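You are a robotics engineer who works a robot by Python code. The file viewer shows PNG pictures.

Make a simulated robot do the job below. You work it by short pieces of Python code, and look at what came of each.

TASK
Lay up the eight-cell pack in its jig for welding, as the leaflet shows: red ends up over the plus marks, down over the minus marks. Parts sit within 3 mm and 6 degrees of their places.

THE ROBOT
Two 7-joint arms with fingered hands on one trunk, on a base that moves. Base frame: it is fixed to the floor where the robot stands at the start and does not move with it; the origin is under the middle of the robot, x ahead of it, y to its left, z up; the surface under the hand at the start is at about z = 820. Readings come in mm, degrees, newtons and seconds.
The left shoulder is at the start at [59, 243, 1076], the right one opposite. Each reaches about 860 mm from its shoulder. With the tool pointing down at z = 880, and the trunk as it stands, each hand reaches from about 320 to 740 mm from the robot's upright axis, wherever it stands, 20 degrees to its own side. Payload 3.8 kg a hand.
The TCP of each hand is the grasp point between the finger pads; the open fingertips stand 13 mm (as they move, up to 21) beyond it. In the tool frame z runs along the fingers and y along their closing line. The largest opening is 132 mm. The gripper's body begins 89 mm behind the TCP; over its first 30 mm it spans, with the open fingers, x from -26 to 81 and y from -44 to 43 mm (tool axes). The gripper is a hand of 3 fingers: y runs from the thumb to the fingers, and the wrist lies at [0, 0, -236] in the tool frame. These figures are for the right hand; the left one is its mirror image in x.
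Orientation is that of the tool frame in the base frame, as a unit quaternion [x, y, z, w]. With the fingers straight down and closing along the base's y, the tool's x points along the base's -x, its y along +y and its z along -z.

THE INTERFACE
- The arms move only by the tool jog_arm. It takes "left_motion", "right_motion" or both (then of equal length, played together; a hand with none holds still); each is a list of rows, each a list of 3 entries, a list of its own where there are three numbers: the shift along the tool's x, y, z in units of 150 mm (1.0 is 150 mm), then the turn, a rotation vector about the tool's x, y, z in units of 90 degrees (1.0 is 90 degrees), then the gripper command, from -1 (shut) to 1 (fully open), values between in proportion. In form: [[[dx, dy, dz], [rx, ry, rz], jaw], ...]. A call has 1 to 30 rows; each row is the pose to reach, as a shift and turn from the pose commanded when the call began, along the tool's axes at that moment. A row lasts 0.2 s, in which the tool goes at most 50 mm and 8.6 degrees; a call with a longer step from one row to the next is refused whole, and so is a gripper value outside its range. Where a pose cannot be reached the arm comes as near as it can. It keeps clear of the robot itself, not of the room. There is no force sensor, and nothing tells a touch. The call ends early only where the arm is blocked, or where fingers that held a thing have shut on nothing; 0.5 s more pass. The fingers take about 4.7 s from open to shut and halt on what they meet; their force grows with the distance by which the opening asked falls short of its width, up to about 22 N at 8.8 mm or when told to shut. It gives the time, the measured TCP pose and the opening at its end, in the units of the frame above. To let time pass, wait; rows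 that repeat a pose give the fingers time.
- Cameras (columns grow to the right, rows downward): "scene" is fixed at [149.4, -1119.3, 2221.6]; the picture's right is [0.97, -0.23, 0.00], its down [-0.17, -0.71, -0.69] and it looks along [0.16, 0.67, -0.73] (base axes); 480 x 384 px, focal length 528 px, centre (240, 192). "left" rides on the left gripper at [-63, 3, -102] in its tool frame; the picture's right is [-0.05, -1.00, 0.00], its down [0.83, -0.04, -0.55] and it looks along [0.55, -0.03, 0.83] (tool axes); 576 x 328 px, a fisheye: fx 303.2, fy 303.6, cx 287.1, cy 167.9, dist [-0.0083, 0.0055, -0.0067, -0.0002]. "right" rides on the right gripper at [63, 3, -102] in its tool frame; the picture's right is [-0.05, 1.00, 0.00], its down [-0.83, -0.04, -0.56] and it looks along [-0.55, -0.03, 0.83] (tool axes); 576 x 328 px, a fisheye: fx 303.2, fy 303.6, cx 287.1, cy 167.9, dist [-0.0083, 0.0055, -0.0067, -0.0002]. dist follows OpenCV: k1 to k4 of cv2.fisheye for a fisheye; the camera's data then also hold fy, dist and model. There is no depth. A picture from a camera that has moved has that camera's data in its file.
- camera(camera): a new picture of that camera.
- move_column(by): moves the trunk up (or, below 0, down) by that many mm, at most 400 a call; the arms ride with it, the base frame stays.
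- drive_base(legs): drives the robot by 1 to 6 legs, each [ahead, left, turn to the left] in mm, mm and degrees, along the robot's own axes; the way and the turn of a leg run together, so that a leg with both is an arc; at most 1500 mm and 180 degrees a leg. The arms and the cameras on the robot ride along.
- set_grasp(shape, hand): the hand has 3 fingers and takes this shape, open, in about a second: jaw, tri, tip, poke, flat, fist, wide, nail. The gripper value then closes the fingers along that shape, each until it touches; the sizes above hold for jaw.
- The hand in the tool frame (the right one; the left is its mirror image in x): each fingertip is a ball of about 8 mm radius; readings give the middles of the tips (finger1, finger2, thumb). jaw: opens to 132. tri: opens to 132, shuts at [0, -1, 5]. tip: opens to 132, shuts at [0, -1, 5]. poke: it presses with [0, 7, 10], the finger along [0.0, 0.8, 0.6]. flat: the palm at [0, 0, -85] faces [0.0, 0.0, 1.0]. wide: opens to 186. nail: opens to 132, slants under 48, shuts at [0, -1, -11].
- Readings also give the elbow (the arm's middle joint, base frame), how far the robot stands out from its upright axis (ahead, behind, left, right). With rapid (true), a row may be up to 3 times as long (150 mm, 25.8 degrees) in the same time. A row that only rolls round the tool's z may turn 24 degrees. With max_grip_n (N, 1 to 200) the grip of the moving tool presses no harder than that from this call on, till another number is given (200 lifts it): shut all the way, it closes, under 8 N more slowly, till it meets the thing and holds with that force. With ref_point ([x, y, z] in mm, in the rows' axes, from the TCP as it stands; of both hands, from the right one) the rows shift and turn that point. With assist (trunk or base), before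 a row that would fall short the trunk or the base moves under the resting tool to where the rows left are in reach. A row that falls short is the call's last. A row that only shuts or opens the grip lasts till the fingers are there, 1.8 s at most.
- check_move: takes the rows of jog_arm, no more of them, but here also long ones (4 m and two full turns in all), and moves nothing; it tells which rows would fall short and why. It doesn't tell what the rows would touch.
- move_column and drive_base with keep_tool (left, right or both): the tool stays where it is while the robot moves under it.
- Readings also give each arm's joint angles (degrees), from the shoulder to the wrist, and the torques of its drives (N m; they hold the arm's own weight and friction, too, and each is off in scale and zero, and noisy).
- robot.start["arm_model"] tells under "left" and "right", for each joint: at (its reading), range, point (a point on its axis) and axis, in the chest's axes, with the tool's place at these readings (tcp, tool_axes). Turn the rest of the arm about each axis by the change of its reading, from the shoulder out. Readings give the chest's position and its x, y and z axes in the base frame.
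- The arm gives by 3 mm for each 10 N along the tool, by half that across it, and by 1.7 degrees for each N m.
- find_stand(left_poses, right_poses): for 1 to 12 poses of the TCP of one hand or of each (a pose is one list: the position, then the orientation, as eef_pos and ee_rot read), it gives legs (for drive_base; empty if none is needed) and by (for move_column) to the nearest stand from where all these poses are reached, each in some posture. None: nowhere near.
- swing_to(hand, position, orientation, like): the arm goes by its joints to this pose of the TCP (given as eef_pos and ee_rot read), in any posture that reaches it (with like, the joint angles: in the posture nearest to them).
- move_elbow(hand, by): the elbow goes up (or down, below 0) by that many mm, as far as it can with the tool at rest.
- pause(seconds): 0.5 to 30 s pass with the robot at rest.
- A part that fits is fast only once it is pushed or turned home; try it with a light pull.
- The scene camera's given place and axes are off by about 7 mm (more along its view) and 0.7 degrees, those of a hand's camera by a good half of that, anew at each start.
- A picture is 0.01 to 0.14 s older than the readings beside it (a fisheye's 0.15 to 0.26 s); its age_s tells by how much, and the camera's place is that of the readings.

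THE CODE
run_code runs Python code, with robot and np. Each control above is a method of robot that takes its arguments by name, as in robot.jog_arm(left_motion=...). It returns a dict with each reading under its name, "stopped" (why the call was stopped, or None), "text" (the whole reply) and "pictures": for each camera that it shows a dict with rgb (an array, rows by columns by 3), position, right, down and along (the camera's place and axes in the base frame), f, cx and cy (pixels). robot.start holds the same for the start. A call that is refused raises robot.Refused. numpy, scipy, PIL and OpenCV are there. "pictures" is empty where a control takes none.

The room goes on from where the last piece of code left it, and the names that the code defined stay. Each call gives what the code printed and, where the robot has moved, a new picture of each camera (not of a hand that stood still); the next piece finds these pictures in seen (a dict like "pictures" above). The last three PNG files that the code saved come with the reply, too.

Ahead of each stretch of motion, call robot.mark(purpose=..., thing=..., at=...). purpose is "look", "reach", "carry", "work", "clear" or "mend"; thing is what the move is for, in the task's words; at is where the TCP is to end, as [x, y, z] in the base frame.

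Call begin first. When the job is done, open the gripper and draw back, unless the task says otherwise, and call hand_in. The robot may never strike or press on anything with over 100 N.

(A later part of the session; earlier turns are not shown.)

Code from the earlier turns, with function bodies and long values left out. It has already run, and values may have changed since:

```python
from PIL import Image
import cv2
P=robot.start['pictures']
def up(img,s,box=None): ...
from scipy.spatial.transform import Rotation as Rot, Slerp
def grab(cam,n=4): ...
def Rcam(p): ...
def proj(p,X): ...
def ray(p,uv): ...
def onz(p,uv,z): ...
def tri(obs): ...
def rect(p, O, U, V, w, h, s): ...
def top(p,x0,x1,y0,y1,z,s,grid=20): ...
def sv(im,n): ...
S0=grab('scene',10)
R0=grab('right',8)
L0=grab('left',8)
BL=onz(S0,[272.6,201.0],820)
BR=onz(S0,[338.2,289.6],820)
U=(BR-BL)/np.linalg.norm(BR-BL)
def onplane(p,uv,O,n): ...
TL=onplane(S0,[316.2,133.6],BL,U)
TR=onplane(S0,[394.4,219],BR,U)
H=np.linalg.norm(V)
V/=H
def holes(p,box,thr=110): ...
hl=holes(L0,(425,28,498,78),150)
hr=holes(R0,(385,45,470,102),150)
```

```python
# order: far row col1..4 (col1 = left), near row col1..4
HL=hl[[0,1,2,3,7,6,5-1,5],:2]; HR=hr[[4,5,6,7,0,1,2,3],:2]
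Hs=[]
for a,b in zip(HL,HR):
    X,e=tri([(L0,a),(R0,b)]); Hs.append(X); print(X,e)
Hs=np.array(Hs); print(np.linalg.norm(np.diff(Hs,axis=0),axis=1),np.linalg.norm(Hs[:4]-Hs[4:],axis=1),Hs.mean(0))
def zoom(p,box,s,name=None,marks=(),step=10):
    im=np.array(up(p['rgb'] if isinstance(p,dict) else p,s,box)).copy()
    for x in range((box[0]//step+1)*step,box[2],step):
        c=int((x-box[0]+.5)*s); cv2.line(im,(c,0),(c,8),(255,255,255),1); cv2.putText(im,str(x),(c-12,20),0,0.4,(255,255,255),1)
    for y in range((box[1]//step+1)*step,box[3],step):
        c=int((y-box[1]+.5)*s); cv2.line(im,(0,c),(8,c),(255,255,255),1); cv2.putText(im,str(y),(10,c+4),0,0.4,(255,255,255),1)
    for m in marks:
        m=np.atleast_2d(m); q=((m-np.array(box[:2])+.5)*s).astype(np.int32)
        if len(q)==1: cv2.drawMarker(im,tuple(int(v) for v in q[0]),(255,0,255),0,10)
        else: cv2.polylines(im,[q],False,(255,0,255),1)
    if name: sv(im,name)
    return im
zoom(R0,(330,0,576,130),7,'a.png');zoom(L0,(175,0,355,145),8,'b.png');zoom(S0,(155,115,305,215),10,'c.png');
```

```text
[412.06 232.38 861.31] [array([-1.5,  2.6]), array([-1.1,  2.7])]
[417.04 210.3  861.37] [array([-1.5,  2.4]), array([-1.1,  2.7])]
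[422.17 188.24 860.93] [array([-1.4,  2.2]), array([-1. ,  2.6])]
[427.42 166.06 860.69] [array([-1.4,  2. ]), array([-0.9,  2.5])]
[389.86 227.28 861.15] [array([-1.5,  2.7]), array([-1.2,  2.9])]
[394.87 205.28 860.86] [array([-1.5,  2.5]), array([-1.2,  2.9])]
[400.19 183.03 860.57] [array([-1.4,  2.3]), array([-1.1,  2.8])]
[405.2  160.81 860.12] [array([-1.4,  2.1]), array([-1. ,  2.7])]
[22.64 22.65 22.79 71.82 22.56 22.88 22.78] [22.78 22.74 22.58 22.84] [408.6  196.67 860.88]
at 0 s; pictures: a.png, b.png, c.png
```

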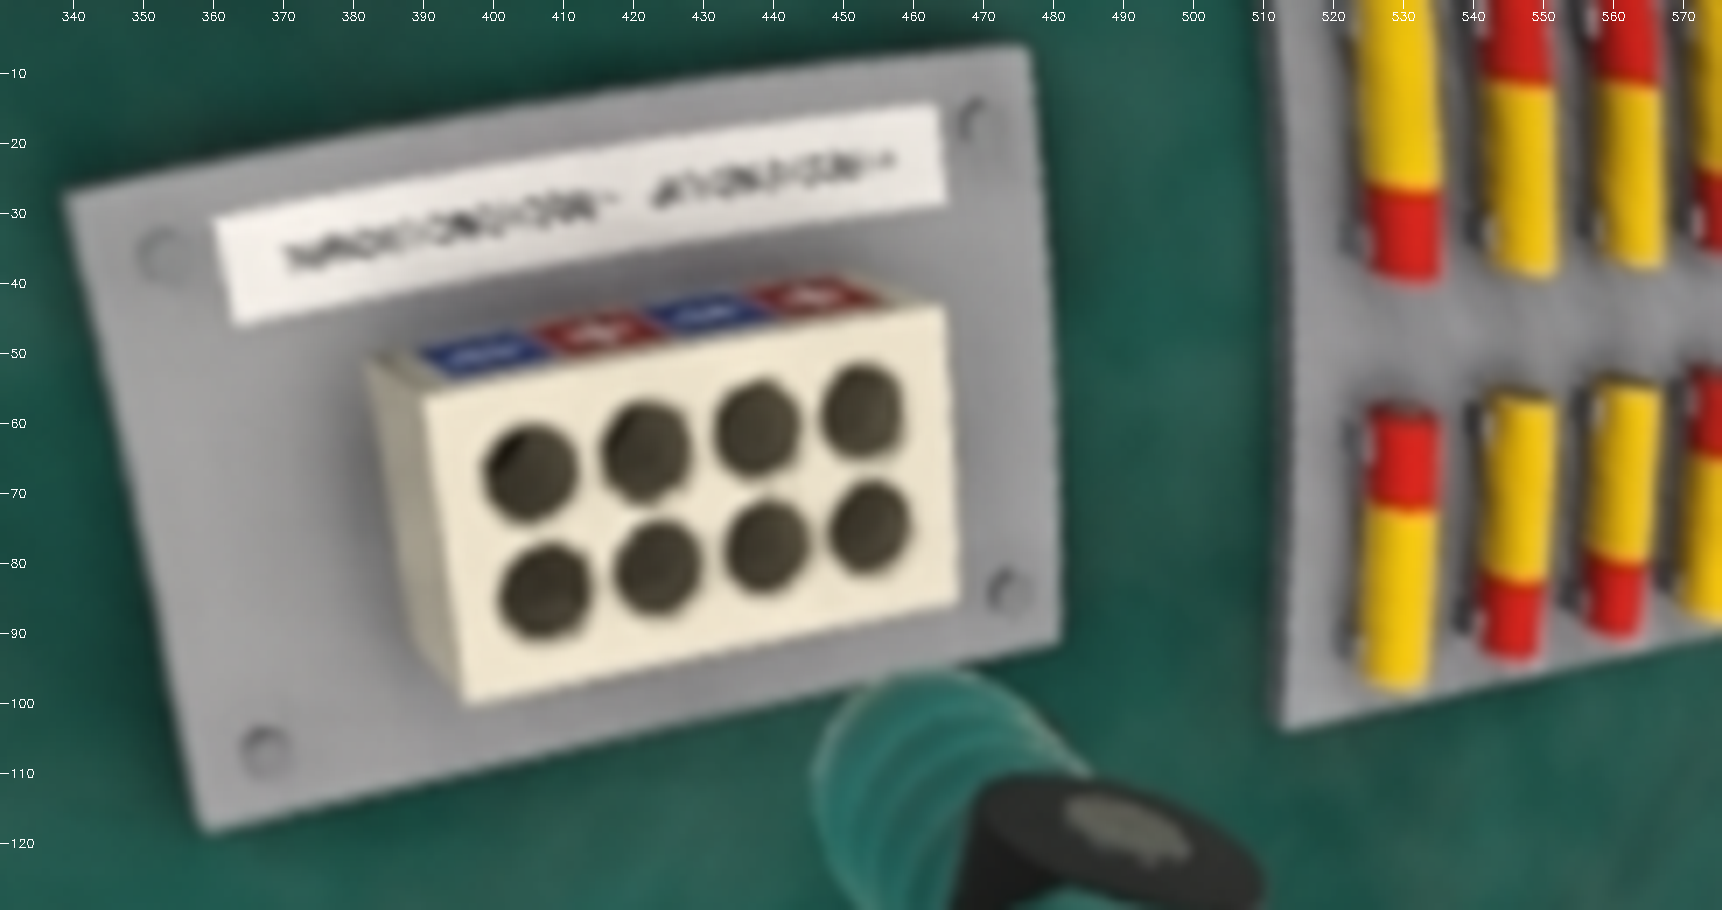

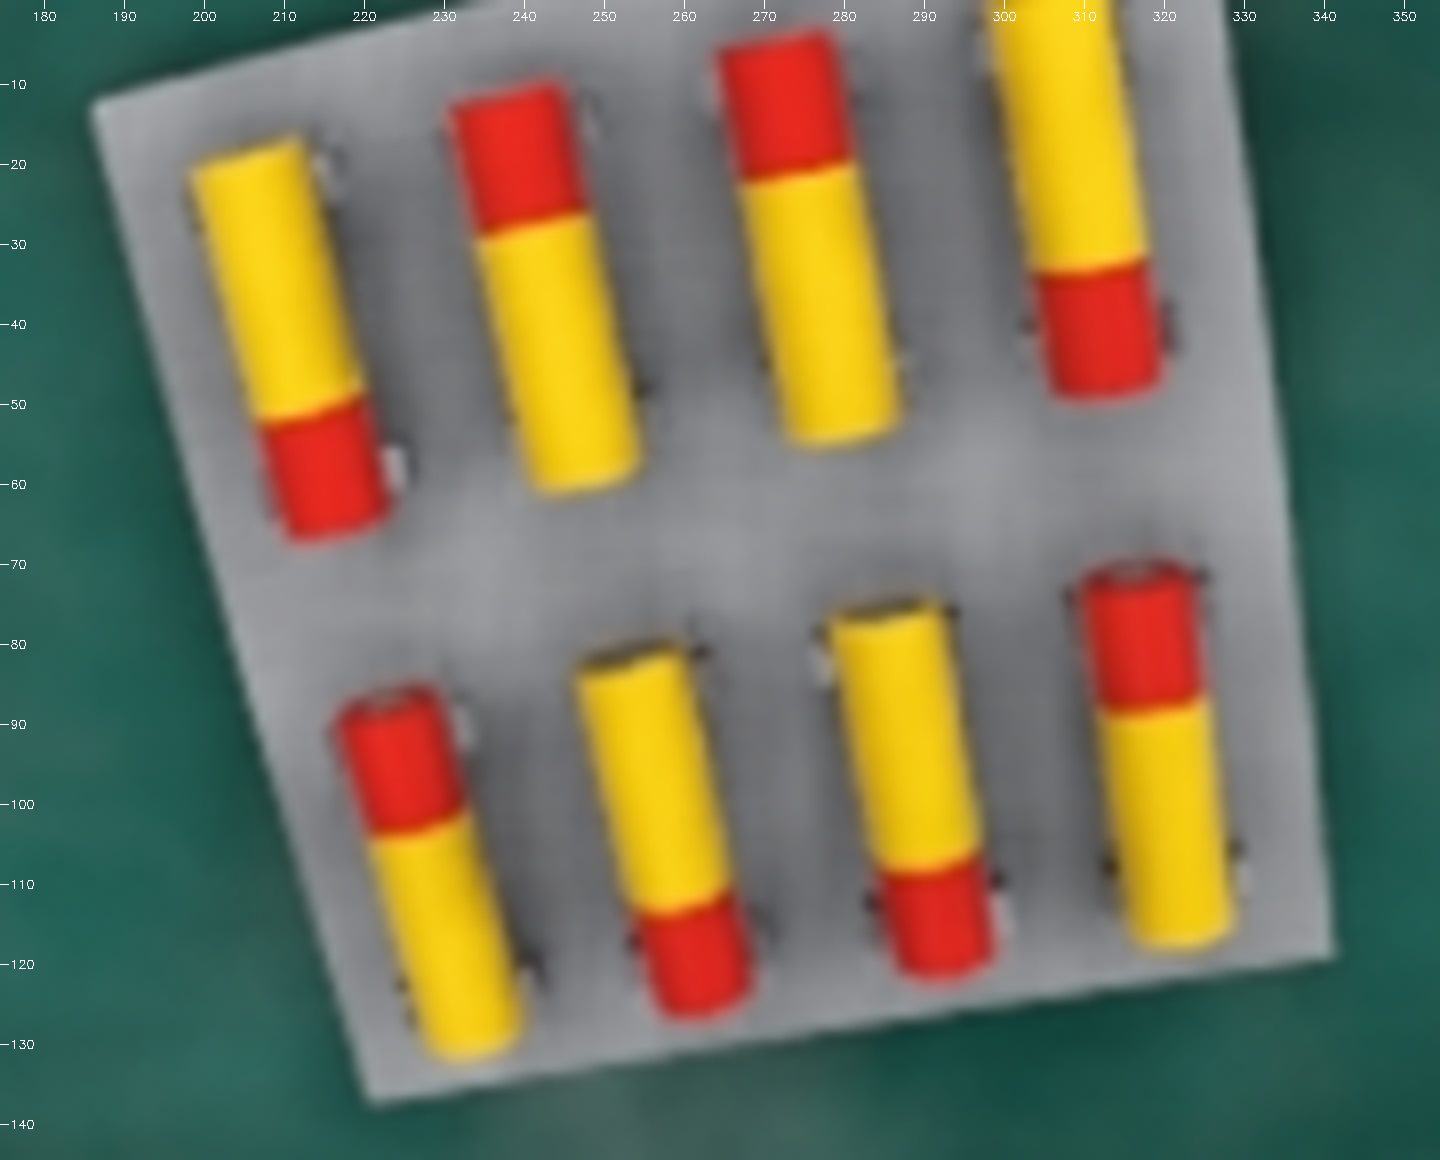

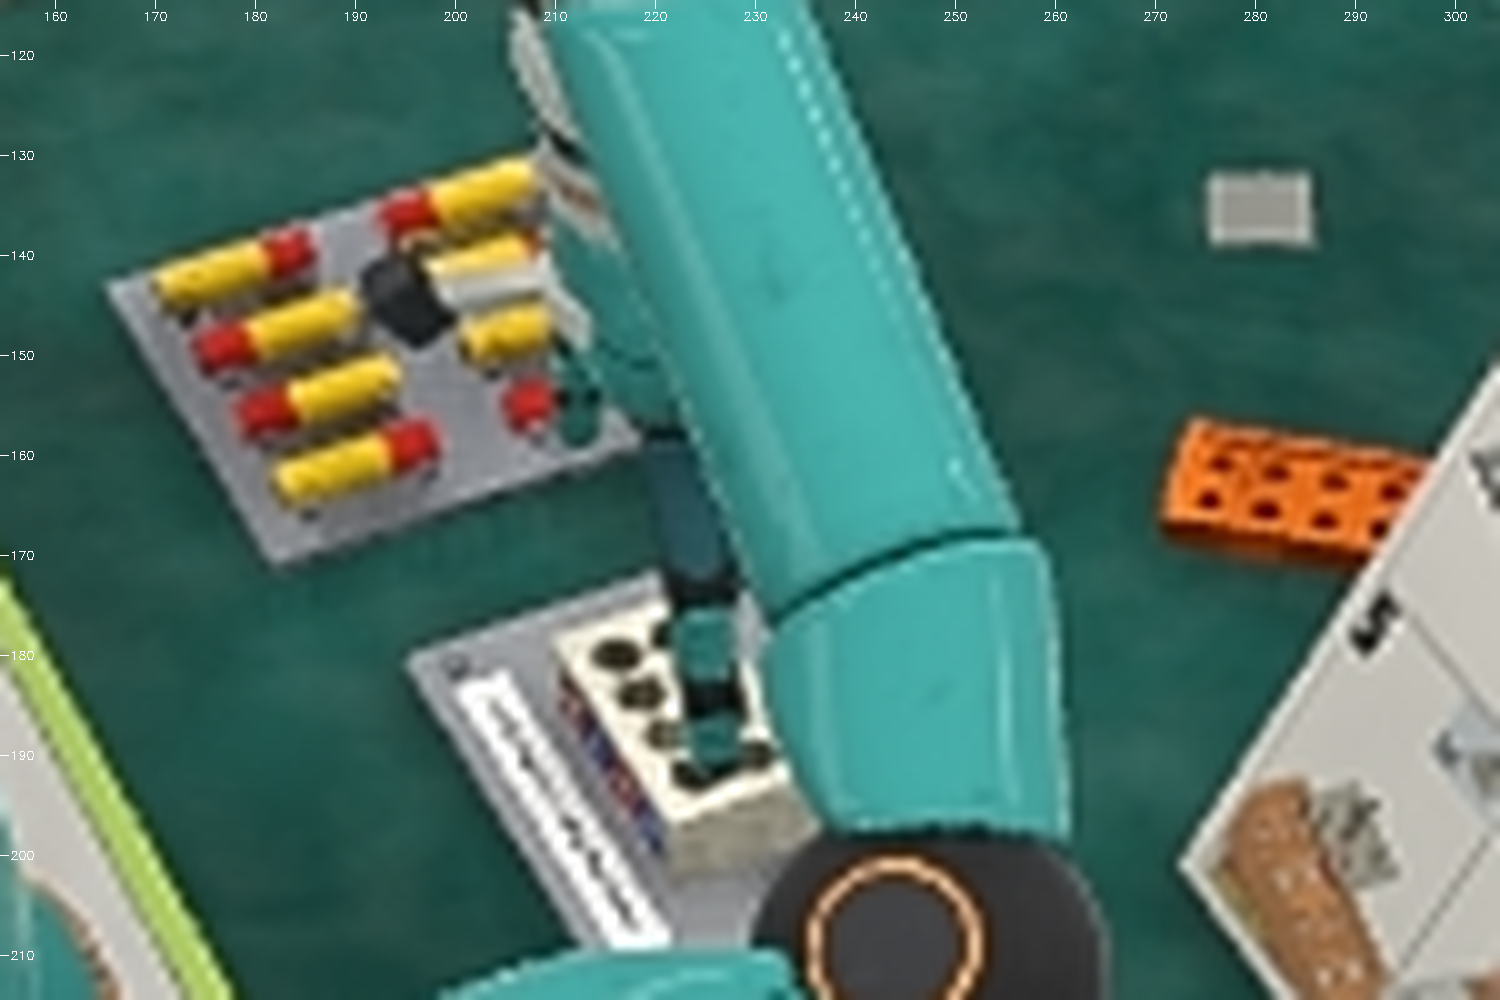

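```python
# red/yellow boundary centres (top surface), left vs right picture
for a,b in [((318.5,88),(530,26.5)),((290,108),(546.5,11.5)),((310.7,33.3),(530,72.3)),((274.3,21),(546,82.3))]:
    print(tri([(L0,np.array(a)),(R0,np.array(b))]))
print('plate',tri([(L0,np.array([505.5,9])),(R0,np.array([358.3,119]))]),tri([(L0,np.array([388.7,97.7])),(R0,np.array([476.3,6]))]))
print('tray',tri([(L0,np.array([341.3,119.3])),(S0,np.array([182.3,171]))]),tri([(L0,np.array([318.5,88])),(S0,np.array([193.2,160.2]))]),tri([(L0,np.array([388.7,97.7])),(S0,np.array([195,180.5]))]))
AM=robot.start['arm_model']
def fk(h,q,full=False):
    m=AM[h]; R=np.eye(3); t=np.zeros(3); pts=[];axs=[]
    for i in range(7):
        p=np.array(m['point'][i]); a=np.array(m['axis'][i]); a=a/np.linalg.norm(a)
        pts.append(R@p+t); axs.append(R@a)
        th=np.radians(q[i]-m['at'][i]); K=np.array([[0,-a[2],a[1]],[a[2],0,-a[0]],[-a[1],a[0],0]])
        Ri=np.eye(3)+np.sin(th)*K+(1-np.cos(th))*K@K
        t=t+R@(p-Ri@p); R=R@Ri
    P=R@np.array(m['tcp'])+t; Rt=R@np.array(m['tool_axes']).T
    return (P,Rt,np.array(pts),np.array(axs)) if full else (P,Rt)
def ik(h,P,Rt,q0,it=60,center=0.0):
    q=np.array(q0,float); rg=np.array(AM[h]['range']); mid=rg.mean(1); half=(rg[:,1]-rg[:,0])/2
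    for k in range(it):
        p,R,pts,axs=fk(h,q,True)
        e=np.r_[(P-p)/300,Rot.from_matrix(Rt@R.T).as_rotvec()]
        J=np.vstack([np.cross(axs,p-pts).T/300,axs.T])
        Ji=J.T@np.linalg.inv(J@J.T+1e-3*np.eye(6)); dq=Ji@e
        if center and k<it-8: dq+=(np.eye(7)-Ji@J)@(-center*((q-mid)/half)**5)
        n=np.abs(dq).max(); dq*=min(1,0.3/max(n,1e-9))
        q=np.clip(q+np.degrees(dq),rg[:,0],rg[:,1])
        if n<1e-5: break
    p,R,pts,axs=fk(h,q,True)
    return q,np.linalg.norm(P-p),np.degrees(np.linalg.norm(Rot.from_matrix(Rt@R.T).as_rotvec())),np.minimum(q-rg[:,0],rg[:,1]-q).min(),pts
d=(Hs[0]+Hs[4]-Hs[3]-Hs[7]); ang=np.arctan2(-d[0],d[1]); print('table heading',np.degrees(ang))
eu=np.array([np.cos(ang),np.sin(ang),0]); ev=np.array([-np.sin(ang),np.cos(ang),0]); ez=np.array([0,0,1.])
def frame(z,x=None,y=None):
    z=np.array(z,float); z/=np.linalg.norm(z)
    if x is not None:
        x=np.array(x,float); x=x-z*(x@z); x/=np.linalg.norm(x); y=np.cross(z,x)
    else:
        y=np.array(y,float); y=y-z*(y@z); y/=np.linalg.norm(y); x=np.cross(y,z)
    return np.array([x,y,z]).T
def Q(R): return Rot.from_matrix(R).as_quat().tolist()
for h in AM: 
    p=np.array(AM[h]['point']); print(h,np.linalg.norm(p[3]-p[1]),np.linalg.norm(p[5]-p[3]))
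Rd=frame(-ez,x=-eu)
print(robot.find_stand(left_poses=[[700,445,835]+Q(Rd)])['text'])
print(robot.find_stand(left_poses=[[660,275,835]+Q(Rd)])['text'])
print(robot.find_stand(right_poses=[[412,232,900]+Q(Rd),[412,232,1000]+Q(Rd)],left_poses=[[290,500,845]+Q(Rd)])['text'])
```

```text
(array([327.54, 380.7 , 838.08]), [array([-1.1,  2.8]), array([-1.2,  2. ])])
(array([295.79, 416.57, 837.49]), [array([-1.1,  3. ]), array([-1.3,  2. ])])
(array([400.4 , 397.09, 839.57]), [array([-1.2,  2.7]), array([-1. ,  1.9])])
(array([413.11, 442.52, 840.58]), [array([-1.3,  3.1]), array([-1.1,  2. ])])
plate (array([490.3 , 111.05, 827.55]), [array([-0.9,  1.1]), array([-0.5,  1.6])]) (array([317.46, 277.79, 827.44]), [array([-1.6,  3.6]), array([-1.7,  3.4])])
tray (array([273.87, 338.42, 812.5 ]), [array([-0.9,  1.9]), array([0.8, 0.3])]) (array([323.53, 378.45, 822.16]), [array([-0.8,  1.9]), array([0.7, 0.2])]) (array([313.91, 273.08, 815.59]), [array([-1.4,  3.2]), array([1.4, 0.3])])
table heading 13.01818210923383
left 323.81053102084246 299.12783220556395
right 323.6911027507553 299.0066387222866
legs: [[75.0, 75.0, 0.0], [0.0, 0.0, -30.0]]
by: 0.0
legs: [[150.0, 0.0, 0.0]]
by: 0.0
legs: [[75.0, 75.0, 0.0]]
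by: 0.0
at 0 s; pictures: scene
```

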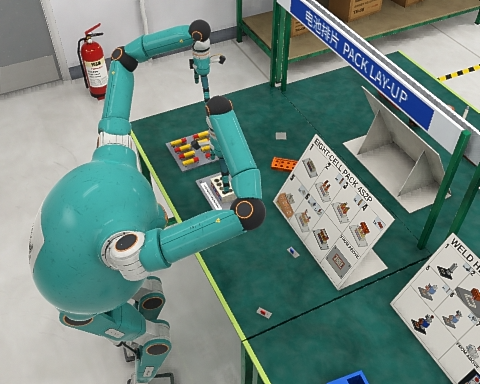

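```python
def T(u,v,z): return u*eu+v*ev+z*ez
def uvz(X): X=np.asarray(X); return np.stack([X@eu,X@ev,X[...,2]],-1)
def chest(u0,v0,head,dz=0):
    Rz=Rot.from_euler('z',head,degrees=True).as_matrix()
    return T(u0,v0,0)+Rz@np.array([38.3,0,1087.2+dz]), Rz@np.array(robot.start['chest axes']).T
def ikw(h,ch,P,R,q0=None,**k):
    return ik(h,ch[1].T@(P-ch[0]),ch[1].T@R,AM[h]['at'] if q0 is None else q0,**k)
def show(name,h,ch,P,R,q0=None):
    q,e,er,m,pts=ikw(h,ch,P,R,q0,center=0.3,it=70); print(f'  {name:14s}',q.round(0),'err %.1f %.1f margin %.0f'%(e,er,m),'elbow',uvz(ch[1]@pts[3]+ch[0]).round(0)); return q
def handR(tilt,yaw):
    # cell top direction a; left tool z; yaw: azimuth of left tool z (deg from eu, negative = right)
    hd=np.cos(np.radians(yaw))*eu+np.sin(np.radians(yaw))*ev
    a=np.cos(np.radians(tilt))*ez+np.sin(np.radians(tilt))*hd
    zl=np.cos(np.radians(tilt))*hd-np.sin(np.radians(tilt))*ez
    return a,frame(zl,x=-a)
for (u0,v0,hd,dz) in [(0,130,13,0),(0,130,13,80),(0,190,13,0)]:
    ch=chest(u0,v0,hd,dz); print(u0,v0,hd,dz)
    q=show('pick near r','left',ch,T(397,295,840),Rd); show('pick far l','left',ch,T(492,420,840),Rd)
    qr=show('ins','right',ch,T(454,132,900),Rd); show('ins hi','right',ch,T(431,64,980),Rd)
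    for tilt,yaw in [(0,-70),(20,-80),(45,-90)]:
        a,RL=handR(tilt,yaw); C=T(450,190,960)
        show(f'L ho {tilt} {yaw}','left',ch,C,RL,q); show('R ho','right',ch,C+30*a,frame(-a,x=-RL[:,1]),qr)
```

```text
0 130 13 0
  pick near r    [-42. 147.  64. 121. -76.  60. -17.] err 7.7 1.7 margin 0 elbow [ 287.  545. 1218.]
  pick far l     [-40. 143.  51.  99. -65.  60. -51.] err 0.1 0.0 margin 4 elbow [ 271.  566. 1216.]
  ins            [123.  42. -82. 101. 101. -84.  -5.] err 0.0 0.0 margin 31 elbow [ 397. -160. 1162.]
  ins hi         [129.  57. -78. 111. 110. -90.  -8.] err 0.0 0.0 margin 25 elbow [ 363. -227. 1209.]
  L ho 0 -70     [ -66.  119.  147.  144. -164.    3.   29.] err 463.6 21.8 margin 0 elbow [ 165.  652. 1201.]
  R ho           [132.  34. -78.  89. 109. -92. -26.] err 0.0 0.0 margin 23 elbow [ 389. -102. 1208.]
  L ho 20 -80    [ -66.  130.   91.  119.   -5.   21. -172.] err 78.1 3.2 margin 0 elbow [ 233.  623. 1167.]
  R ho           [118.  46. -65.  99. 107. -81. -19.] err 0.0 0.0 margin 34 elbow [ 393. -184. 1153.]
  L ho 45 -90    [ -46.  140.   72.  110.  -33.   40. -147.] err 0.1 0.0 margin 7 elbow [ 265.  578. 1208.]
  R ho           [ 95.  56. -48. 114. 100. -63. -13.] err 0.0 0.0 margin 30 elbow [ 362. -270. 1060.]
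0 130 13 80
  pick near r    [-56. 147.  64. 118. -89.  55. -12.] err 34.7 6.0 margin 0 elbow [ 298.  556. 1252.]
  pick far l     [-51. 147.  50.  96. -69.  50. -49.] err 4.9 0.8 margin 0 elbow [ 295.  556. 1261.]
  ins            [114.  40. -85. 101.  92. -79.  -4.] err 0.0 0.0 margin 36 elbow [ 404. -158. 1191.]
  ins hi         [121.  55. -82. 114. 101. -83.  -5.] err 0.0 0.0 margin 30 elbow [ 376. -228. 1246.]
  L ho 0 -70     [ -66.  120.  147.  144. -164.    3.   41.] err 535.3 24.1 margin 0 elbow [ 173.  648. 1280.]
  R ho           [125.  33. -81.  93. 102. -85. -24.] err 0.0 0.0 margin 30 elbow [ 402. -105. 1244.]
  L ho 20 -80    [ -48.  147.   40.  113. -118.  -35.  -68.] err 0.1 0.0 margin 0 elbow [ 290.  558. 1270.]
  R ho           [111.  45. -69. 103.  99. -75. -18.] err 0.0 0.0 margin 40 elbow [ 397. -190. 1189.]
  L ho 45 -90    [ -56.  143.   71.  109.  -35.   31. -154.] err 0.1 0.0 margin 4 elbow [ 285.  572. 1255.]
  R ho           [ 87.  55. -54. 115.  93. -56. -17.] err 0.0 0.0 margin 29 elbow [ 351. -277. 1103.]
0 190 13 0
  pick near r    [-48. 147.  74. 118. -78.  64.  -9.] err 55.2 9.7 margin 0 elbow [ 293.  607. 1202.]
  pick far l     [-45. 147.  59.  99. -68.  62. -42.] err 7.6 1.3 margin 0 elbow [ 290.  608. 1208.]
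  ins            [121.  53. -82. 108. 101. -84.  -9.] err 0.0 0.0 margin 31 elbow [ 381. -157. 1164.]
  ins hi         [127.  67. -78. 116. 110. -90. -13.] err 0.0 0.0 margin 25 elbow [ 335. -219. 1206.]
  L ho 0 -70     [ -66.  128.  147.  144. -164.   11.   19.] err 468.9 26.5 margin 0 elbow [ 213.  688. 1194.]
  R ho           [131.  45. -79.  98. 110. -91. -28.] err 0.0 0.0 margin 24 elbow [ 383. -101. 1212.]
  L ho 20 -80    [ -38.  147.   49.  119. -116.  -24.  -58.] err 0.1 0.0 margin 0 elbow [ 282.  607. 1224.]
  R ho           [116.  56. -65. 105. 110. -81. -23.] err 0.0 0.0 margin 34 elbow [ 374. -179. 1154.]
  L ho 45 -90    [ -47.  147.   76.  108.  -38.   35. -138.] err 8.4 1.1 margin 0 elbow [ 292.  605. 1208.]
  R ho           [ 88.  64. -42. 117. 106. -65. -20.] err 0.0 0.0 margin 27 elbow [ 329. -256. 1056.]
at 0 s; pictures: none, as the robot has not moved
```

```python
for (u0,v0,hd,dz) in [(0,130,13,0),(0,60,13,0),(0,130,13,80)]:
    ch=chest(u0,v0,hd,dz); print(u0,v0,hd,dz)
    for Rp,q0,nm in [(Rd,[100,60,-80,110,-80,80,0],'cam far A'),(Rd,[100,60,-80,110,100,-80,160],'cam far B'),(frame(-ez,x=eu),[100,60,-80,110,100,-80,0],'cam near')]:
        print(' ',nm)
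        q=show('pick near r','left',ch,T(397,295,840),Rp,q0); show('pick far l','left',ch,T(492,420,840),Rp,q0); show('lift near l','left',ch,T(397,420,900),Rp,q0)
        for tilt,yaw in [(0,-70),(20,-80),(45,-90)]:
            a,RL=handR(tilt,yaw); C=T(450,190,960)
            show(f'L ho {tilt} {yaw}','left',ch,C,RL,q)
```

```text
0 130 13 0
  cam far A
  pick near r    [110.  72. -84. 129. -89.  78.  -9.] err 0.0 0.0 margin 15 elbow [ 324.  579. 1138.]
  pick far l     [103.  82. -81. 108. -85.  78. -41.] err 0.0 0.0 margin 36 elbow [ 278.  621. 1135.]
  lift near l    [104.  96. -72. 129. -79.  84. -33.] err 0.0 0.0 margin 15 elbow [ 213.  654. 1164.]
  L ho 0 -70     [  80.   86.  -79.  130. -114.  -23.  -84.] err 0.0 0.0 margin 14 elbow [ 238.  651. 1084.]
  L ho 20 -80    [  50.   62.  -16.  124.  -75.   48. -122.] err 0.0 0.0 margin 20 elbow [226. 621. 940.]
  L ho 45 -90    [  85.   73.  -45.  118.  -68.   60. -119.] err 0.0 0.0 margin 26 elbow [ 298.  609. 1071.]
  cam far B
  pick near r    [109.  72. -84. 129.  91. -78. 171.] err 0.0 0.0 margin 1 elbow [ 324.  579. 1137.]
  pick far l     [102.  82. -79. 108.  95. -79. 139.] err 0.0 0.0 margin 33 elbow [ 278.  622. 1132.]
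  lift near l    [107.  96. -76. 129. 101. -83. 147.] err 0.0 0.0 margin 15 elbow [ 212.  653. 1168.]
  L ho 0 -70     [ 68.  84. -64. 130.  57.  18. 104.] err 0.0 0.0 margin 14 elbow [ 226.  656. 1058.]
  L ho 20 -80    [ 49.  60. -14. 124. 103. -51.  58.] err 0.0 0.0 margin 20 elbow [226. 615. 930.]
  L ho 45 -90    [ 81.  70. -39. 118. 109. -64.  63.] err 0.0 0.0 margin 26 elbow [ 300.  604. 1051.]
  cam near
  pick near r    [108.  72. -82. 129.  91. -79.  -9.] err 0.0 0.0 margin 15 elbow [ 324.  580. 1133.]
  pick far l     [100.  82. -77. 108.  94. -80. -41.] err 0.0 0.0 margin 35 elbow [ 278.  623. 1128.]
  lift near l    [103.  96. -71. 129. 101. -84. -33.] err 0.0 0.0 margin 15 elbow [ 213.  654. 1163.]
  L ho 0 -70     [ 32.  43.  -6. 128.  99. -40.  48.] err 0.0 0.0 margin 16 elbow [149. 572. 835.]
  L ho 20 -80    [ 49.  60. -14. 124. 104. -50.  58.] err 0.0 0.0 margin 20 elbow [226. 616. 931.]
  L ho 45 -90    [ 82.  70. -40. 118. 110. -64.  62.] err 0.0 0.0 margin 26 elbow [ 300.  605. 1054.]
0 60 13 0
  cam far A
  pick near r    [102.  85. -79. 131. -88.  78. -20.] err 0.0 0.0 margin 13 elbow [ 268.  558. 1137.]
  pick far l     [ 98.  90. -78. 105. -84.  78. -52.] err 0.0 0.0 margin 37 elbow [ 243.  574. 1136.]
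  lift near l    [ 91. 106. -63. 125. -77.  82. -47.] err 0.0 0.0 margin 19 elbow [ 161.  600. 1171.]
  L ho 0 -70     [  84.   96.  -88.  126. -131.  -35.  -66.] err 0.0 0.0 margin 18 elbow [ 199.  597. 1122.]
  L ho 20 -80    [  39.   56.    3.  120.  -70.   65. -130.] err 0.0 0.0 margin 24 elbow [186. 547. 901.]
  L ho 45 -90    [  71.   78.  -30.  116.  -62.   68. -129.] err 0.0 0.0 margin 28 elbow [ 253.  571. 1056.]
  cam far B
  pick near r    [102.  85. -79. 131.  92. -78. 160.] err 0.0 0.0 margin 12 elbow [ 268.  558. 1136.]
  pick far l     [ 96.  89. -76. 105.  96. -79. 128.] err 0.0 0.0 margin 36 elbow [ 243.  575. 1133.]
  lift near l    [ 93. 106. -66. 125. 103. -82. 133.] err 0.0 0.0 margin 19 elbow [ 161.  600. 1172.]
  L ho 0 -70     [ 76.  96. -78. 126.  46.  34. 117.] err 0.0 0.0 margin 18 elbow [ 194.  600. 1113.]
  L ho 20 -80    [ 39.  56.   3. 120. 110. -65.  50.] err 0.0 0.0 margin 24 elbow [186. 548. 902.]
  L ho 45 -90    [ 69.  77. -27. 116. 116. -69.  52.] err 0.0 0.0 margin 28 elbow [ 254.  569. 1047.]
  cam near
  pick near r    [101.  84. -77. 131.  91. -79. -20.] err 0.0 0.0 margin 13 elbow [ 268.  559. 1134.]
  pick far l     [ 95.  89. -74. 105.  96. -79. -52.] err 0.0 0.0 margin 36 elbow [ 242.  576. 1130.]
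  lift near l    [ 92. 106. -64. 125. 103. -82. -47.] err 0.0 0.0 margin 19 elbow [ 161.  600. 1171.]
  L ho 0 -70     [ 27.  35.  12. 124. 106. -59.  41.] err 0.0 0.0 margin 20 elbow [119. 479. 810.]
  L ho 20 -80    [ 39.  55.   4. 120. 109. -66.  50.] err 0.0 0.0 margin 24 elbow [187. 545. 899.]
  L ho 45 -90    [ 70.  77. -28. 116. 117. -69.  52.] err 0.0 0.0 margin 28 elbow [ 254.  570. 1051.]
0 130 13 80
  cam far A
  pick near r    [  99.   67.  -86.  126. -101.   74.   -7.] err 0.0 0.0 margin 18 elbow [ 333.  573. 1166.]
  pick far l     [ 93.  78. -81. 106. -93.  71. -40.] err 0.0 0.0 margin 38 elbow [ 289.  617. 1173.]
  lift near l    [ 92.  92. -74. 129. -90.  75. -30.] err 0.0 0.0 margin 15 elbow [ 226.  654. 1211.]
  L ho 0 -70     [  77.   78.  -88.  121. -118.  -31.  -89.] err 0.0 0.0 margin 23 elbow [ 258.  636. 1124.]
  L ho 20 -80    [ 115.   79. -119.  121. -135.  -22.  -61.] err 0.1 0.0 margin 23 elbow [ 293.  607. 1231.]
  L ho 45 -90    [  78.   71.  -50.  118.  -75.   54. -124.] err 0.0 0.0 margin 26 elbow [ 291.  610. 1115.]
  cam far B
  pick near r    [ 78.  63. -61. 126.  74. -90. 169.] err 0.0 0.0 margin 3 elbow [ 312.  582. 1085.]
  pick far l     [ 88.  77. -73. 106.  85. -75. 140.] err 0.0 0.0 margin 32 elbow [ 285.  620. 1157.]
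  lift near l    [ 90.  92. -72. 129.  89. -76. 150.] err 0.0 0.0 margin 15 elbow [ 226.  654. 1209.]
  L ho 0 -70     [ 62.  77. -69. 121.  49.  23. 102.] err 0.0 0.0 margin 23 elbow [ 232.  645. 1088.]
  L ho 20 -80    [ 41.  54. -17. 120. 100. -50.  47.] err 0.0 0.0 margin 24 elbow [195. 602. 967.]
  L ho 45 -90    [ 70.  65. -40. 118. 100. -61.  58.] err 0.0 0.0 margin 26 elbow [ 287.  603. 1079.]
  cam near
  pick near r    [ 97.  67. -84. 126.  78. -75.  -7.] err 0.0 0.0 margin 18 elbow [ 331.  575. 1158.]
  pick far l     [ 89.  77. -76. 106.  86. -74. -40.] err 0.0 0.0 margin 38 elbow [ 286.  619. 1163.]
  lift near l    [ 91.  92. -72. 129.  89. -76. -30.] err 0.0 0.0 margin 15 elbow [ 226.  654. 1209.]
  L ho 0 -70     [ 25.  30.  -4. 119. 100. -49.  30.] err 0.0 0.0 margin 25 elbow [105. 520. 871.]
  L ho 20 -80    [ 41.  55. -18. 120. 101. -49.  46.] err 0.0 0.0 margin 24 elbow [197. 605. 972.]
  L ho 45 -90    [ 74.  68. -46. 118. 103. -57.  57.] err 0.0 0.0 margin 26 elbow [ 289.  608. 1100.]
at 0 s; pictures: none, as the robot has not moved
```

```python
ST=robot.start
LOG=[]
def pose(h,s=None):
    s=s or ST; return np.array(s[h+'_eef_pos']),Rot.from_quat(s[h+'_ee_rot']).as_matrix()
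def upd(r,hs=('left','right')):
    global ST; ST=r
    print('t',r['t'],'stopped',r['stopped'])
    for h in hs:
        print(' ',h,'uvz',uvz(np.array(r[h+'_eef_pos'])),'w',r[h+'_grip_width'],'q',r[h+'_joint angles'])
    return r
L0['st']=R0['st']=robot.start
robot.mark(purpose='reach',thing='cells on the tray',at=T(385,528,1118).tolist())
r=upd(robot.drive_base(legs=[[-20,104,13]]))
print(r['text'])
```

```text
t 2.0 stopped None
  left uvz [ 384.03  531.66 1118.3 ] w 132.1 q [8.8, 117.7, 45.6, 92.7, -61.0, 112.6, -64.1]
  right uvz [ 363.21  125.51 1111.6 ] w 131.8 q [130.2, 36.2, -49.9, 97.3, 113.3, -115.2, 9.4]
t: 2.0
left_eef_pos: [254.4, 604.5, 1118.3]
left_ee_rot: [-0.116, 0.993, 0.0, 0.0]
left_grip_width: 132.1
left_shape: jaw
left_fingertips: [[-11.9, 74.2, 5.3], [12.4, 74.5, 5.1], [-0.4, -74.9, 4.2]]
left_joint angles: [8.8, 117.7, 45.6, 92.7, -61.0, 112.6, -64.1]
left_joint torques: [6.81, 7.04, 6.69, -3.61, -0.09, 0.05, 0.01]
left_elbow: [-12.4, 639.0, 1226.2]
right_eef_pos: [325.6, 204.1, 1111.6]
right_ee_rot: [-0.115, 0.993, 0.001, 0.0]
right_grip_width: 131.8
right_shape: jaw
right_fingertips: [[12.5, 74.4, 3.3], [-11.9, 74.2, 5.8], [-0.2, -74.9, 3.7]]
right_joint angles: [130.2, 36.2, -49.9, 97.3, 113.3, -115.2, 9.4]
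right_joint torques: [14.32, 3.85, 6.32, -1.66, 0.09, -0.08, 0.28]
right_elbow: [400.9, -50.2, 1210.2]
trunk travel left (down, up): [-386.0, 95.0]
robot x, y, heading: [-30.9, 101.2, 13.4]
stands out: [481.0, 280.0, 591.0, 314.0]
chest position: [5.2, 111.6, 1085.9]
chest axes: [[0.8783, 0.2067, -0.4312], [-0.2292, 0.9734, -0.0003], [0.4197, 0.0991, 0.9022]]
at 2 s; pictures: scene, right, left
```

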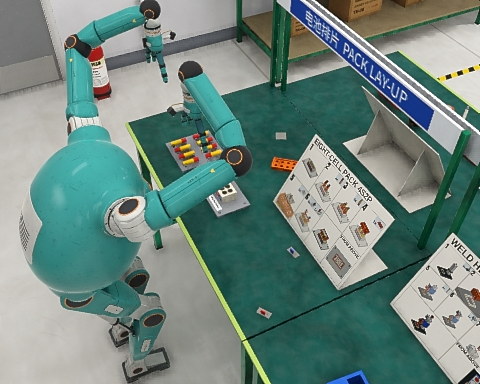

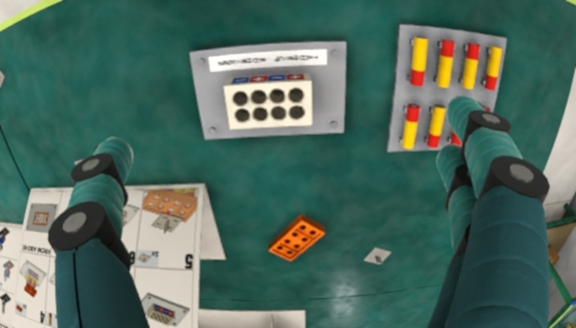

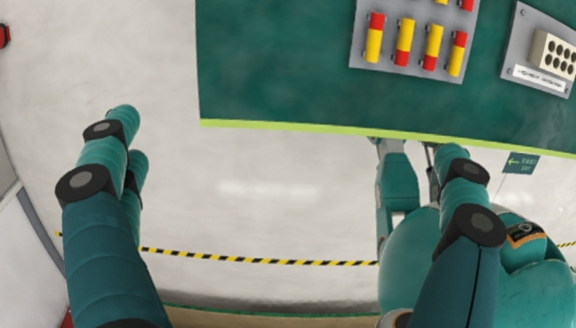

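```python
def grab(cam,n=4):
    rs=[robot.camera(camera=cam) for _ in range(n)]; ps=[r['pictures'][cam] for r in rs]
    p=dict(ps[-1]); p['rgb']=np.mean([q['rgb'].astype(float) for q in ps],0).round().astype(np.uint8)
    p['st']=ST; p['h']=cam
    return p
L0['h']='left';R0['h']='right'
L1=grab('left',6);R1=grab('right',6);S1=grab('scene',6)
print(robot.camera(camera='left')['text'])
for p in (L0,L1,R0,R1):
    P_,R_=pose(p['h'],p['st']); print(p['h'],R_.T@(p['position']-P_),Rot.from_matrix(R_.T@Rcam(p)).as_rotvec(degrees=True))
def topT(p,u0,u1,v0,v1,z,s,grid=20):
    im=rect(p,T(u1,v1,z),-ev,-eu,v1-v0,u1-u0,s).copy()
    if grid:
        for x in range(int(np.ceil(u0/grid)*grid),int(u1)+1,grid):
            r=int((u1-x)*s); cv2.putText(im,str(x),(2,r+4),0,0.4,(255,255,255),1)
            for y in range(int(np.ceil(v0/grid)*grid),int(v1)+1,grid):
                cv2.circle(im,(int((v1-y)*s),r),1,(255,0,255),-1)
        for y in range(int(np.ceil(v0/grid)*grid),int(v1)+1,grid):
            c=int((v1-y)*s); cv2.putText(im,str(y),(c-12,12),0,0.4,(255,255,255),1)
    return im
sv(np.vstack([np.hstack([topT(p,340,550,260,460,836,3) for p in pp]) for pp in ((L0,L1),(R0,R1))]),'a.png')
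zoom(R1,(255,200,405,275),10,'b.png');
h1=holes(R1,(228,84,310,126),150); print(h1)
```

```text
taken
left [ -63.81    4.67 -101.5 ] [-25.86  27.25 -90.08]
left [ -62.94    4.52 -100.6 ] [-25.81  27.25 -89.91]
right [  63.99    1.89 -102.93] [-25.97 -27.13  90.09]
right [  62.84    1.51 -102.41] [-25.85 -27.33  90.01]
[[295.54  94.82 174.28]
 [276.8   95.66 174.69]
 [258.22  96.74 176.14]
 [240.01  98.15 170.61]
 [296.25 111.93 163.16]
 [278.02 112.64 160.48]
 [259.77 113.64 161.12]
 [241.9  114.84 153.66]]
at 2 s; pictures: a.png, b.png
```

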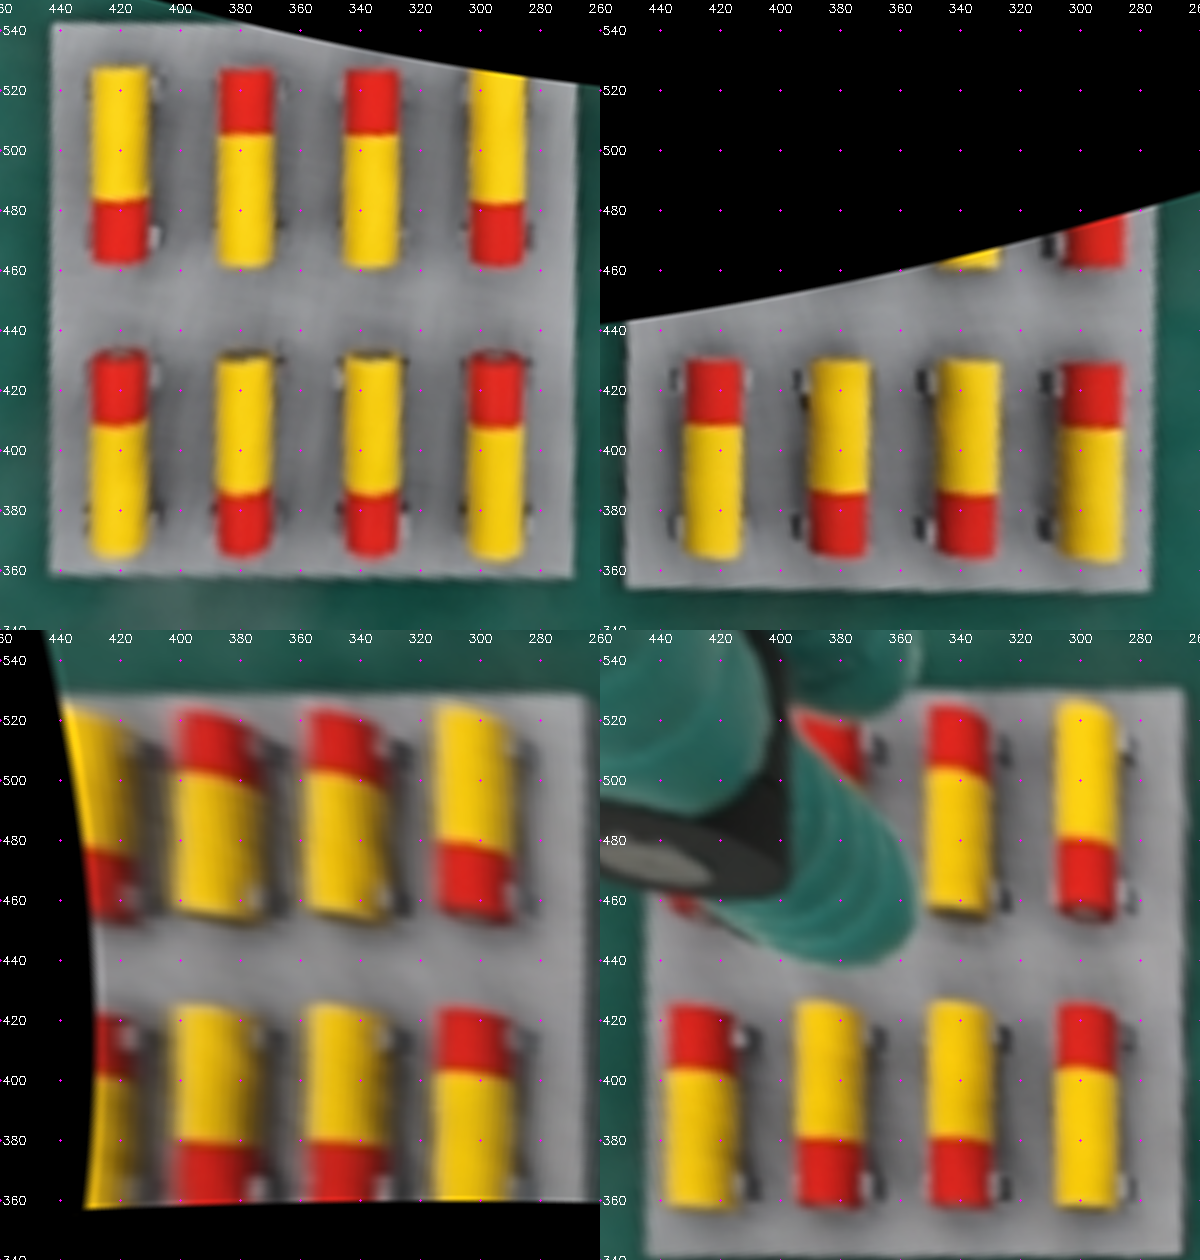

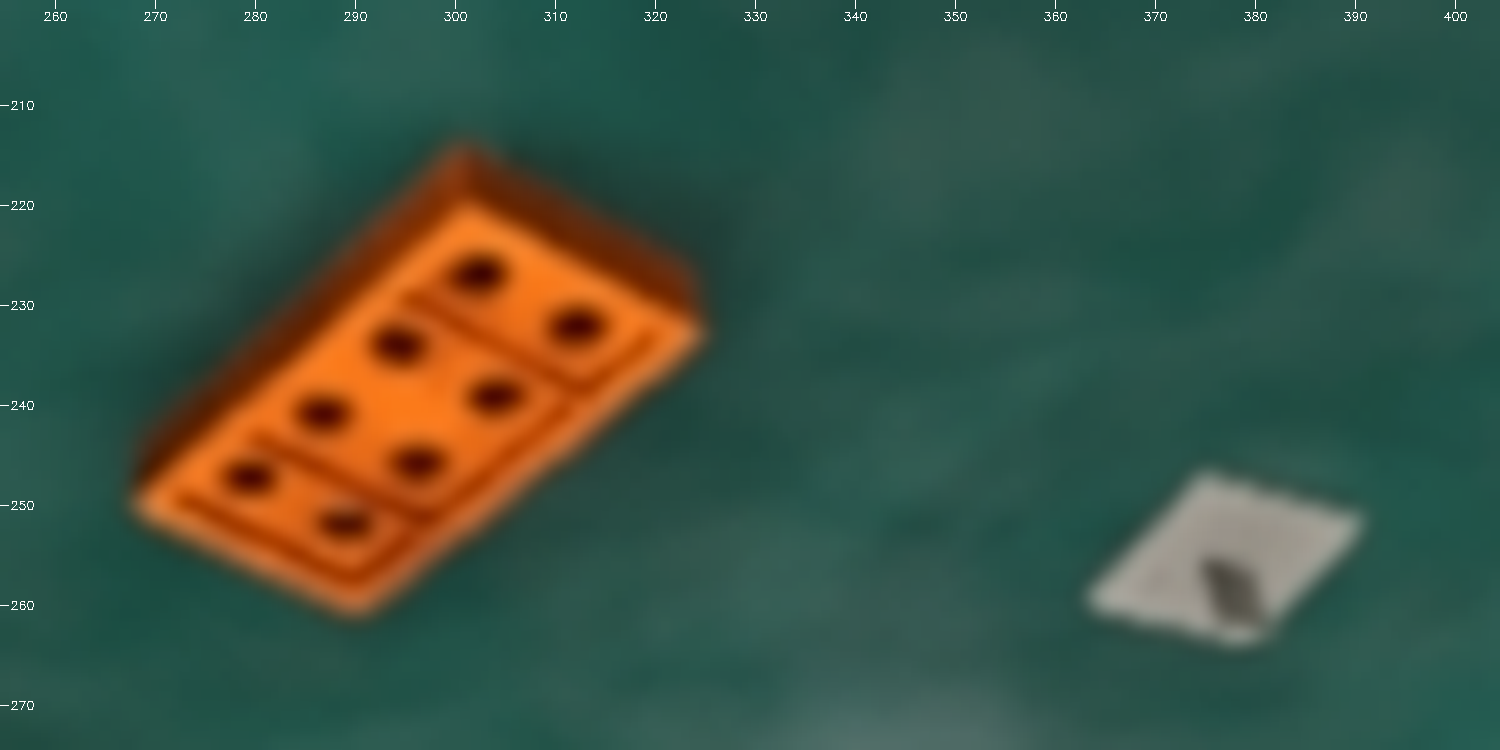

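```python
def chnow(): 
    M=np.array(ST['chest axes']).T; u,s,vt=np.linalg.svd(M); return np.array(ST['chest position']),u@vt
ch=chnow()
Pg=T(420,345,990)
qg=show('goal','left',ch,Pg,Rd,[104,85,-75,125,-80,84,-25])
q0=np.array(ST['left_joint angles'])
for s in np.linspace(0,1,7):
    p,R,pts,ax=fk('left',q0+(qg-q0)*s,True); print(uvz(ch[1]@p+ch[0]),uvz(ch[1]@R[:,2]),uvz(ch[1]@pts[3]+ch[0]))
for yaw in (0,20,-20,90,-90):
    show('ins %d'%yaw,'right',ch,T(454,132,900),Rot.from_euler('z',yaw,degrees=True).as_matrix()@Rd)
H1=h1[[4,5,6,7,0,1,2,3],:2]
print(uvz(np.array([tri([(R0,a),(R1,b)])[0] for a,b in zip(HR,H1)])), tri([(R0,HR[0]),(R1,H1[0])])[1])
```

```text
goal           [125.  86. -79. 119. -68.  93. -29.] err 0.0 0.0 margin 22 elbow [ 253.  592. 1201.]
[ 384.08  532.81 1117.48] [-0.  0. -1.] [ 130.11  625.86 1226.4 ]
[ 385.14  542.34 1087.46] [ 0.03 -0.05 -1.  ] [ 120.47  641.38 1200.86]
[ 396.14  526.97 1052.71] [ 0.03 -0.11 -0.99] [ 129.99  650.36 1173.28]
[ 411.9   488.17 1022.86] [ 0.01 -0.16 -0.99] [ 156.22  650.01 1153.54]
[ 423.98  435.2  1003.21] [-0.01 -0.16 -0.99] [ 192.13  639.22 1149.63]
[426.5  382.5  993.27] [-0.02 -0.11 -0.99] [ 227.8   618.9  1165.69]
[420. 345. 990.] [ 0. -0. -1.] [ 252.66  591.73 1201.12]
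  ins 0          [123.  39. -82.  96. 101. -85.  -6.] err 0.0 0.0 margin 30 elbow [ 394. -160. 1159.]
  ins 20         [123.  39. -82.  96. 101. -85. -26.] err 0.0 0.0 margin 30 elbow [ 394. -160. 1159.]
  ins -20        [123.  39. -82.  96. 101. -85.  14.] err 0.0 0.0 margin 30 elbow [ 394. -160. 1159.]
  ins 90         [123.  39. -82.  96. 101. -85. -96.] err 0.0 0.0 margin 30 elbow [ 394. -160. 1157.]
  ins -90        [123.  39. -82.  96. 101. -84.  84.] err 0.0 0.0 margin 31 elbow [ 393. -160. 1160.]
[[447.11 130.96 870.36]
 [446.86 108.61 870.76]
 [446.76  86.12 871.08]
 [446.91  63.78 871.13]
 [424.64 130.91 870.64]
 [424.45 108.54 871.  ]
 [424.7   86.15 870.69]
 [424.83  63.87 870.47]] [array([0.1, 0.4]), array([-0. , -0.5])]
at 2 s; pictures: none, as the robot has not moved
```

```python
Pg=T(410,335,965)
qg=show('goal','left',ch,Pg,Rd,[104,85,-75,125,-80,84,-25])
robot.mark(purpose='reach',thing='first plus cell',at=Pg.tolist())
r=upd(robot.swing_to(hand='left',position=Pg.tolist(),orientation=Q(Rd),like=qg.tolist()))
L2=grab('left',5)
print(r['chest position'],r['chest axes'])
sv(topT(L2,340,500,250,460,840,6,10),'a.png')
```

```text
goal           [122.  85. -79. 123. -71.  90. -25.] err 0.0 0.0 margin 21 elbow [ 257.  592. 1193.]
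t 6.3 stopped None
  left uvz [410.66 335.62 965.4 ] w 132.1 q [118.4, 84.7, -74.1, 122.7, -71.5, 91.2, -25.0]
  right uvz [ 363.28  125.39 1111.5 ] w 131.8 q [130.2, 36.1, -49.9, 97.3, 113.3, -115.2, 9.4]
[5.2, 111.3, 1086.1] [[0.8783, 0.207, -0.4309], [-0.2293, 0.9733, 0.0001], [0.4194, 0.0987, 0.9024]]
at 6 s; pictures: scene, left, a.png
```

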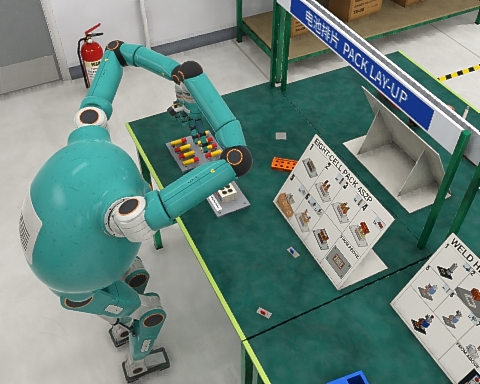

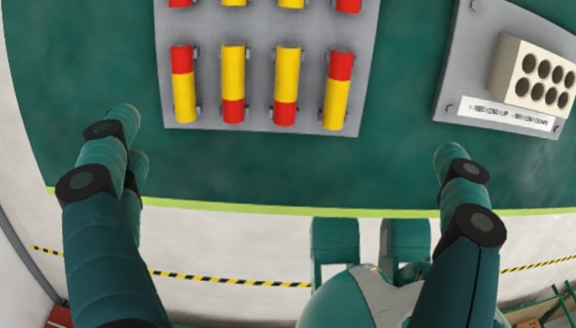

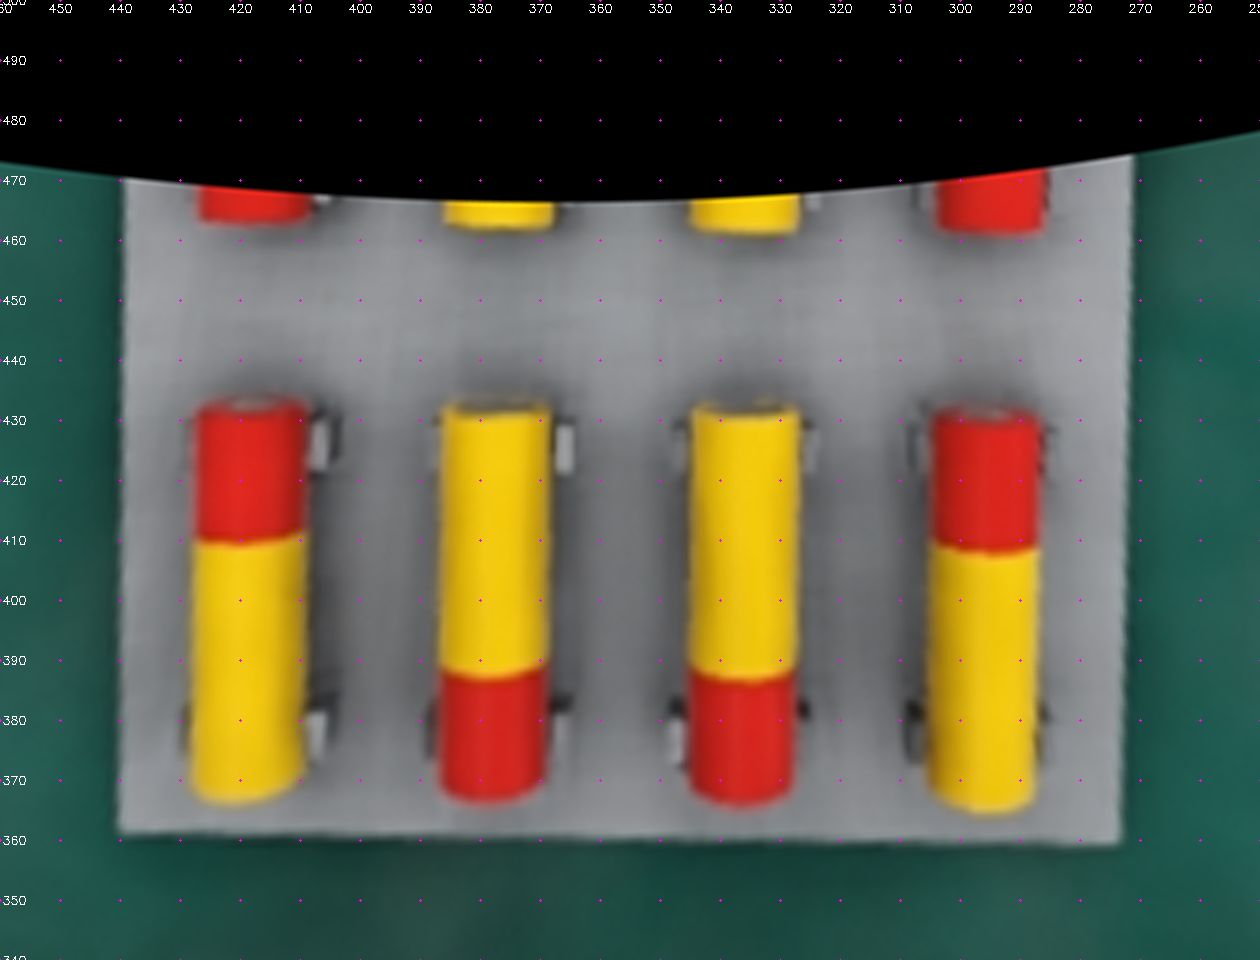

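```python
def Rz(a): return Rot.from_euler('z',a,degrees=True).as_matrix()
CMD={'left':[Pg.copy(),Rd.copy(),132.],'right':[*pose('right'),132.]}
def jaw(w): return float(np.clip(w/66-1,-1,1))
def path(h,wps,n=None,vmax=35,wmax=7.5,blend=0,gn=None):
    """wps: list of (P,R,w); smooth path, eased; returns list of poses"""
    K=[CMD[h]]+[list(w) for w in wps]
    c=np.array([max(np.linalg.norm(b[0]-a[0])/vmax,np.degrees(Rot.from_matrix(a[1].T@b[1]).magnitude())/wmax,1e-3) for a,b in zip(K,K[1:])])
    s=np.r_[0,np.cumsum(c)]
    need=int(np.ceil(s[-1]))+(2 if s[-1]>2 else 1 if s[-1]>0.5 else 0)
    n=max(n or 0,need,1)
    v=np.minimum(np.minimum(np.arange(n)+1,n-np.arange(n))/3,1); t=np.cumsum(v)/v.sum()*s[-1]
    sl=Slerp(s,Rot.from_matrix([k[1] for k in K])); out=[]
    for x in t:
        x=min(x,s[-1]); b=min(blend,x,s[-1]-x); xs=np.clip(x+np.linspace(-b,b,9),0,s[-1])
        P=np.array([np.interp(xs,s,[k[0][i] for k in K]).mean() for i in range(3)])
        out.append([P,sl(xs).mean().as_matrix(),float(np.interp(x,s,[k[2] for k in K]))])
    return out
def rows(h,ps):
    P0,R0_,_=CMD[h]
    return [[(R0_.T@(P-P0)/150).tolist(),(Rot.from_matrix(R0_.T@R).as_rotvec(degrees=True)/90).tolist(),jaw(w)] for P,R,w in ps]
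def play(left=None,right=None,check=False,**kw):
    d={h:list(p) for h,p in (('left',left),('right',right)) if p}
    n=max(len(p) for p in d.values())
    for h in d: d[h]+= [d[h][-1]]*(n-len(d[h]))
    a={h+'_motion':rows(h,p) for h,p in d.items()}
    if check: r=robot.check_move(**a); print(n,r['text']); return r
    r=robot.jog_arm(**a,**kw); upd(r,list(d))
    for h in d:
        CMD[h]=[np.array(d[h][-1][0]),np.array(d[h][-1][1]),d[h][-1][2]]
        P,R=pose(h); print('   off',uvz(P-CMD[h][0]),uvz(Rot.from_matrix(R@CMD[h][1].T).as_rotvec(degrees=True)),'tips',r[h+'_fingertips'])
    if r['stopped']: print(r['text'])
    return r
RI=Rz(22)@Rd
pl=path('left',[(T(398,295.5,888),Rd,26)],n=19); pr=path('right',[(T(445,100,985),RI,30)],n=19)
play(pl,pr,check=True)
```

```text
19 every row is in reach
left fingertips at the last pose, as now bent (base frame): [[316.0, 452.0, 883.0], [293.0, 447.0, 883.0], [338.0, 304.0, 884.0]]
right fingertips at the last pose, as now bent (base frame): [[359.0, 250.0, 980.0], [379.0, 264.0, 980.0], [455.0, 135.0, 981.0]]
at 6 s; pictures: scene
```

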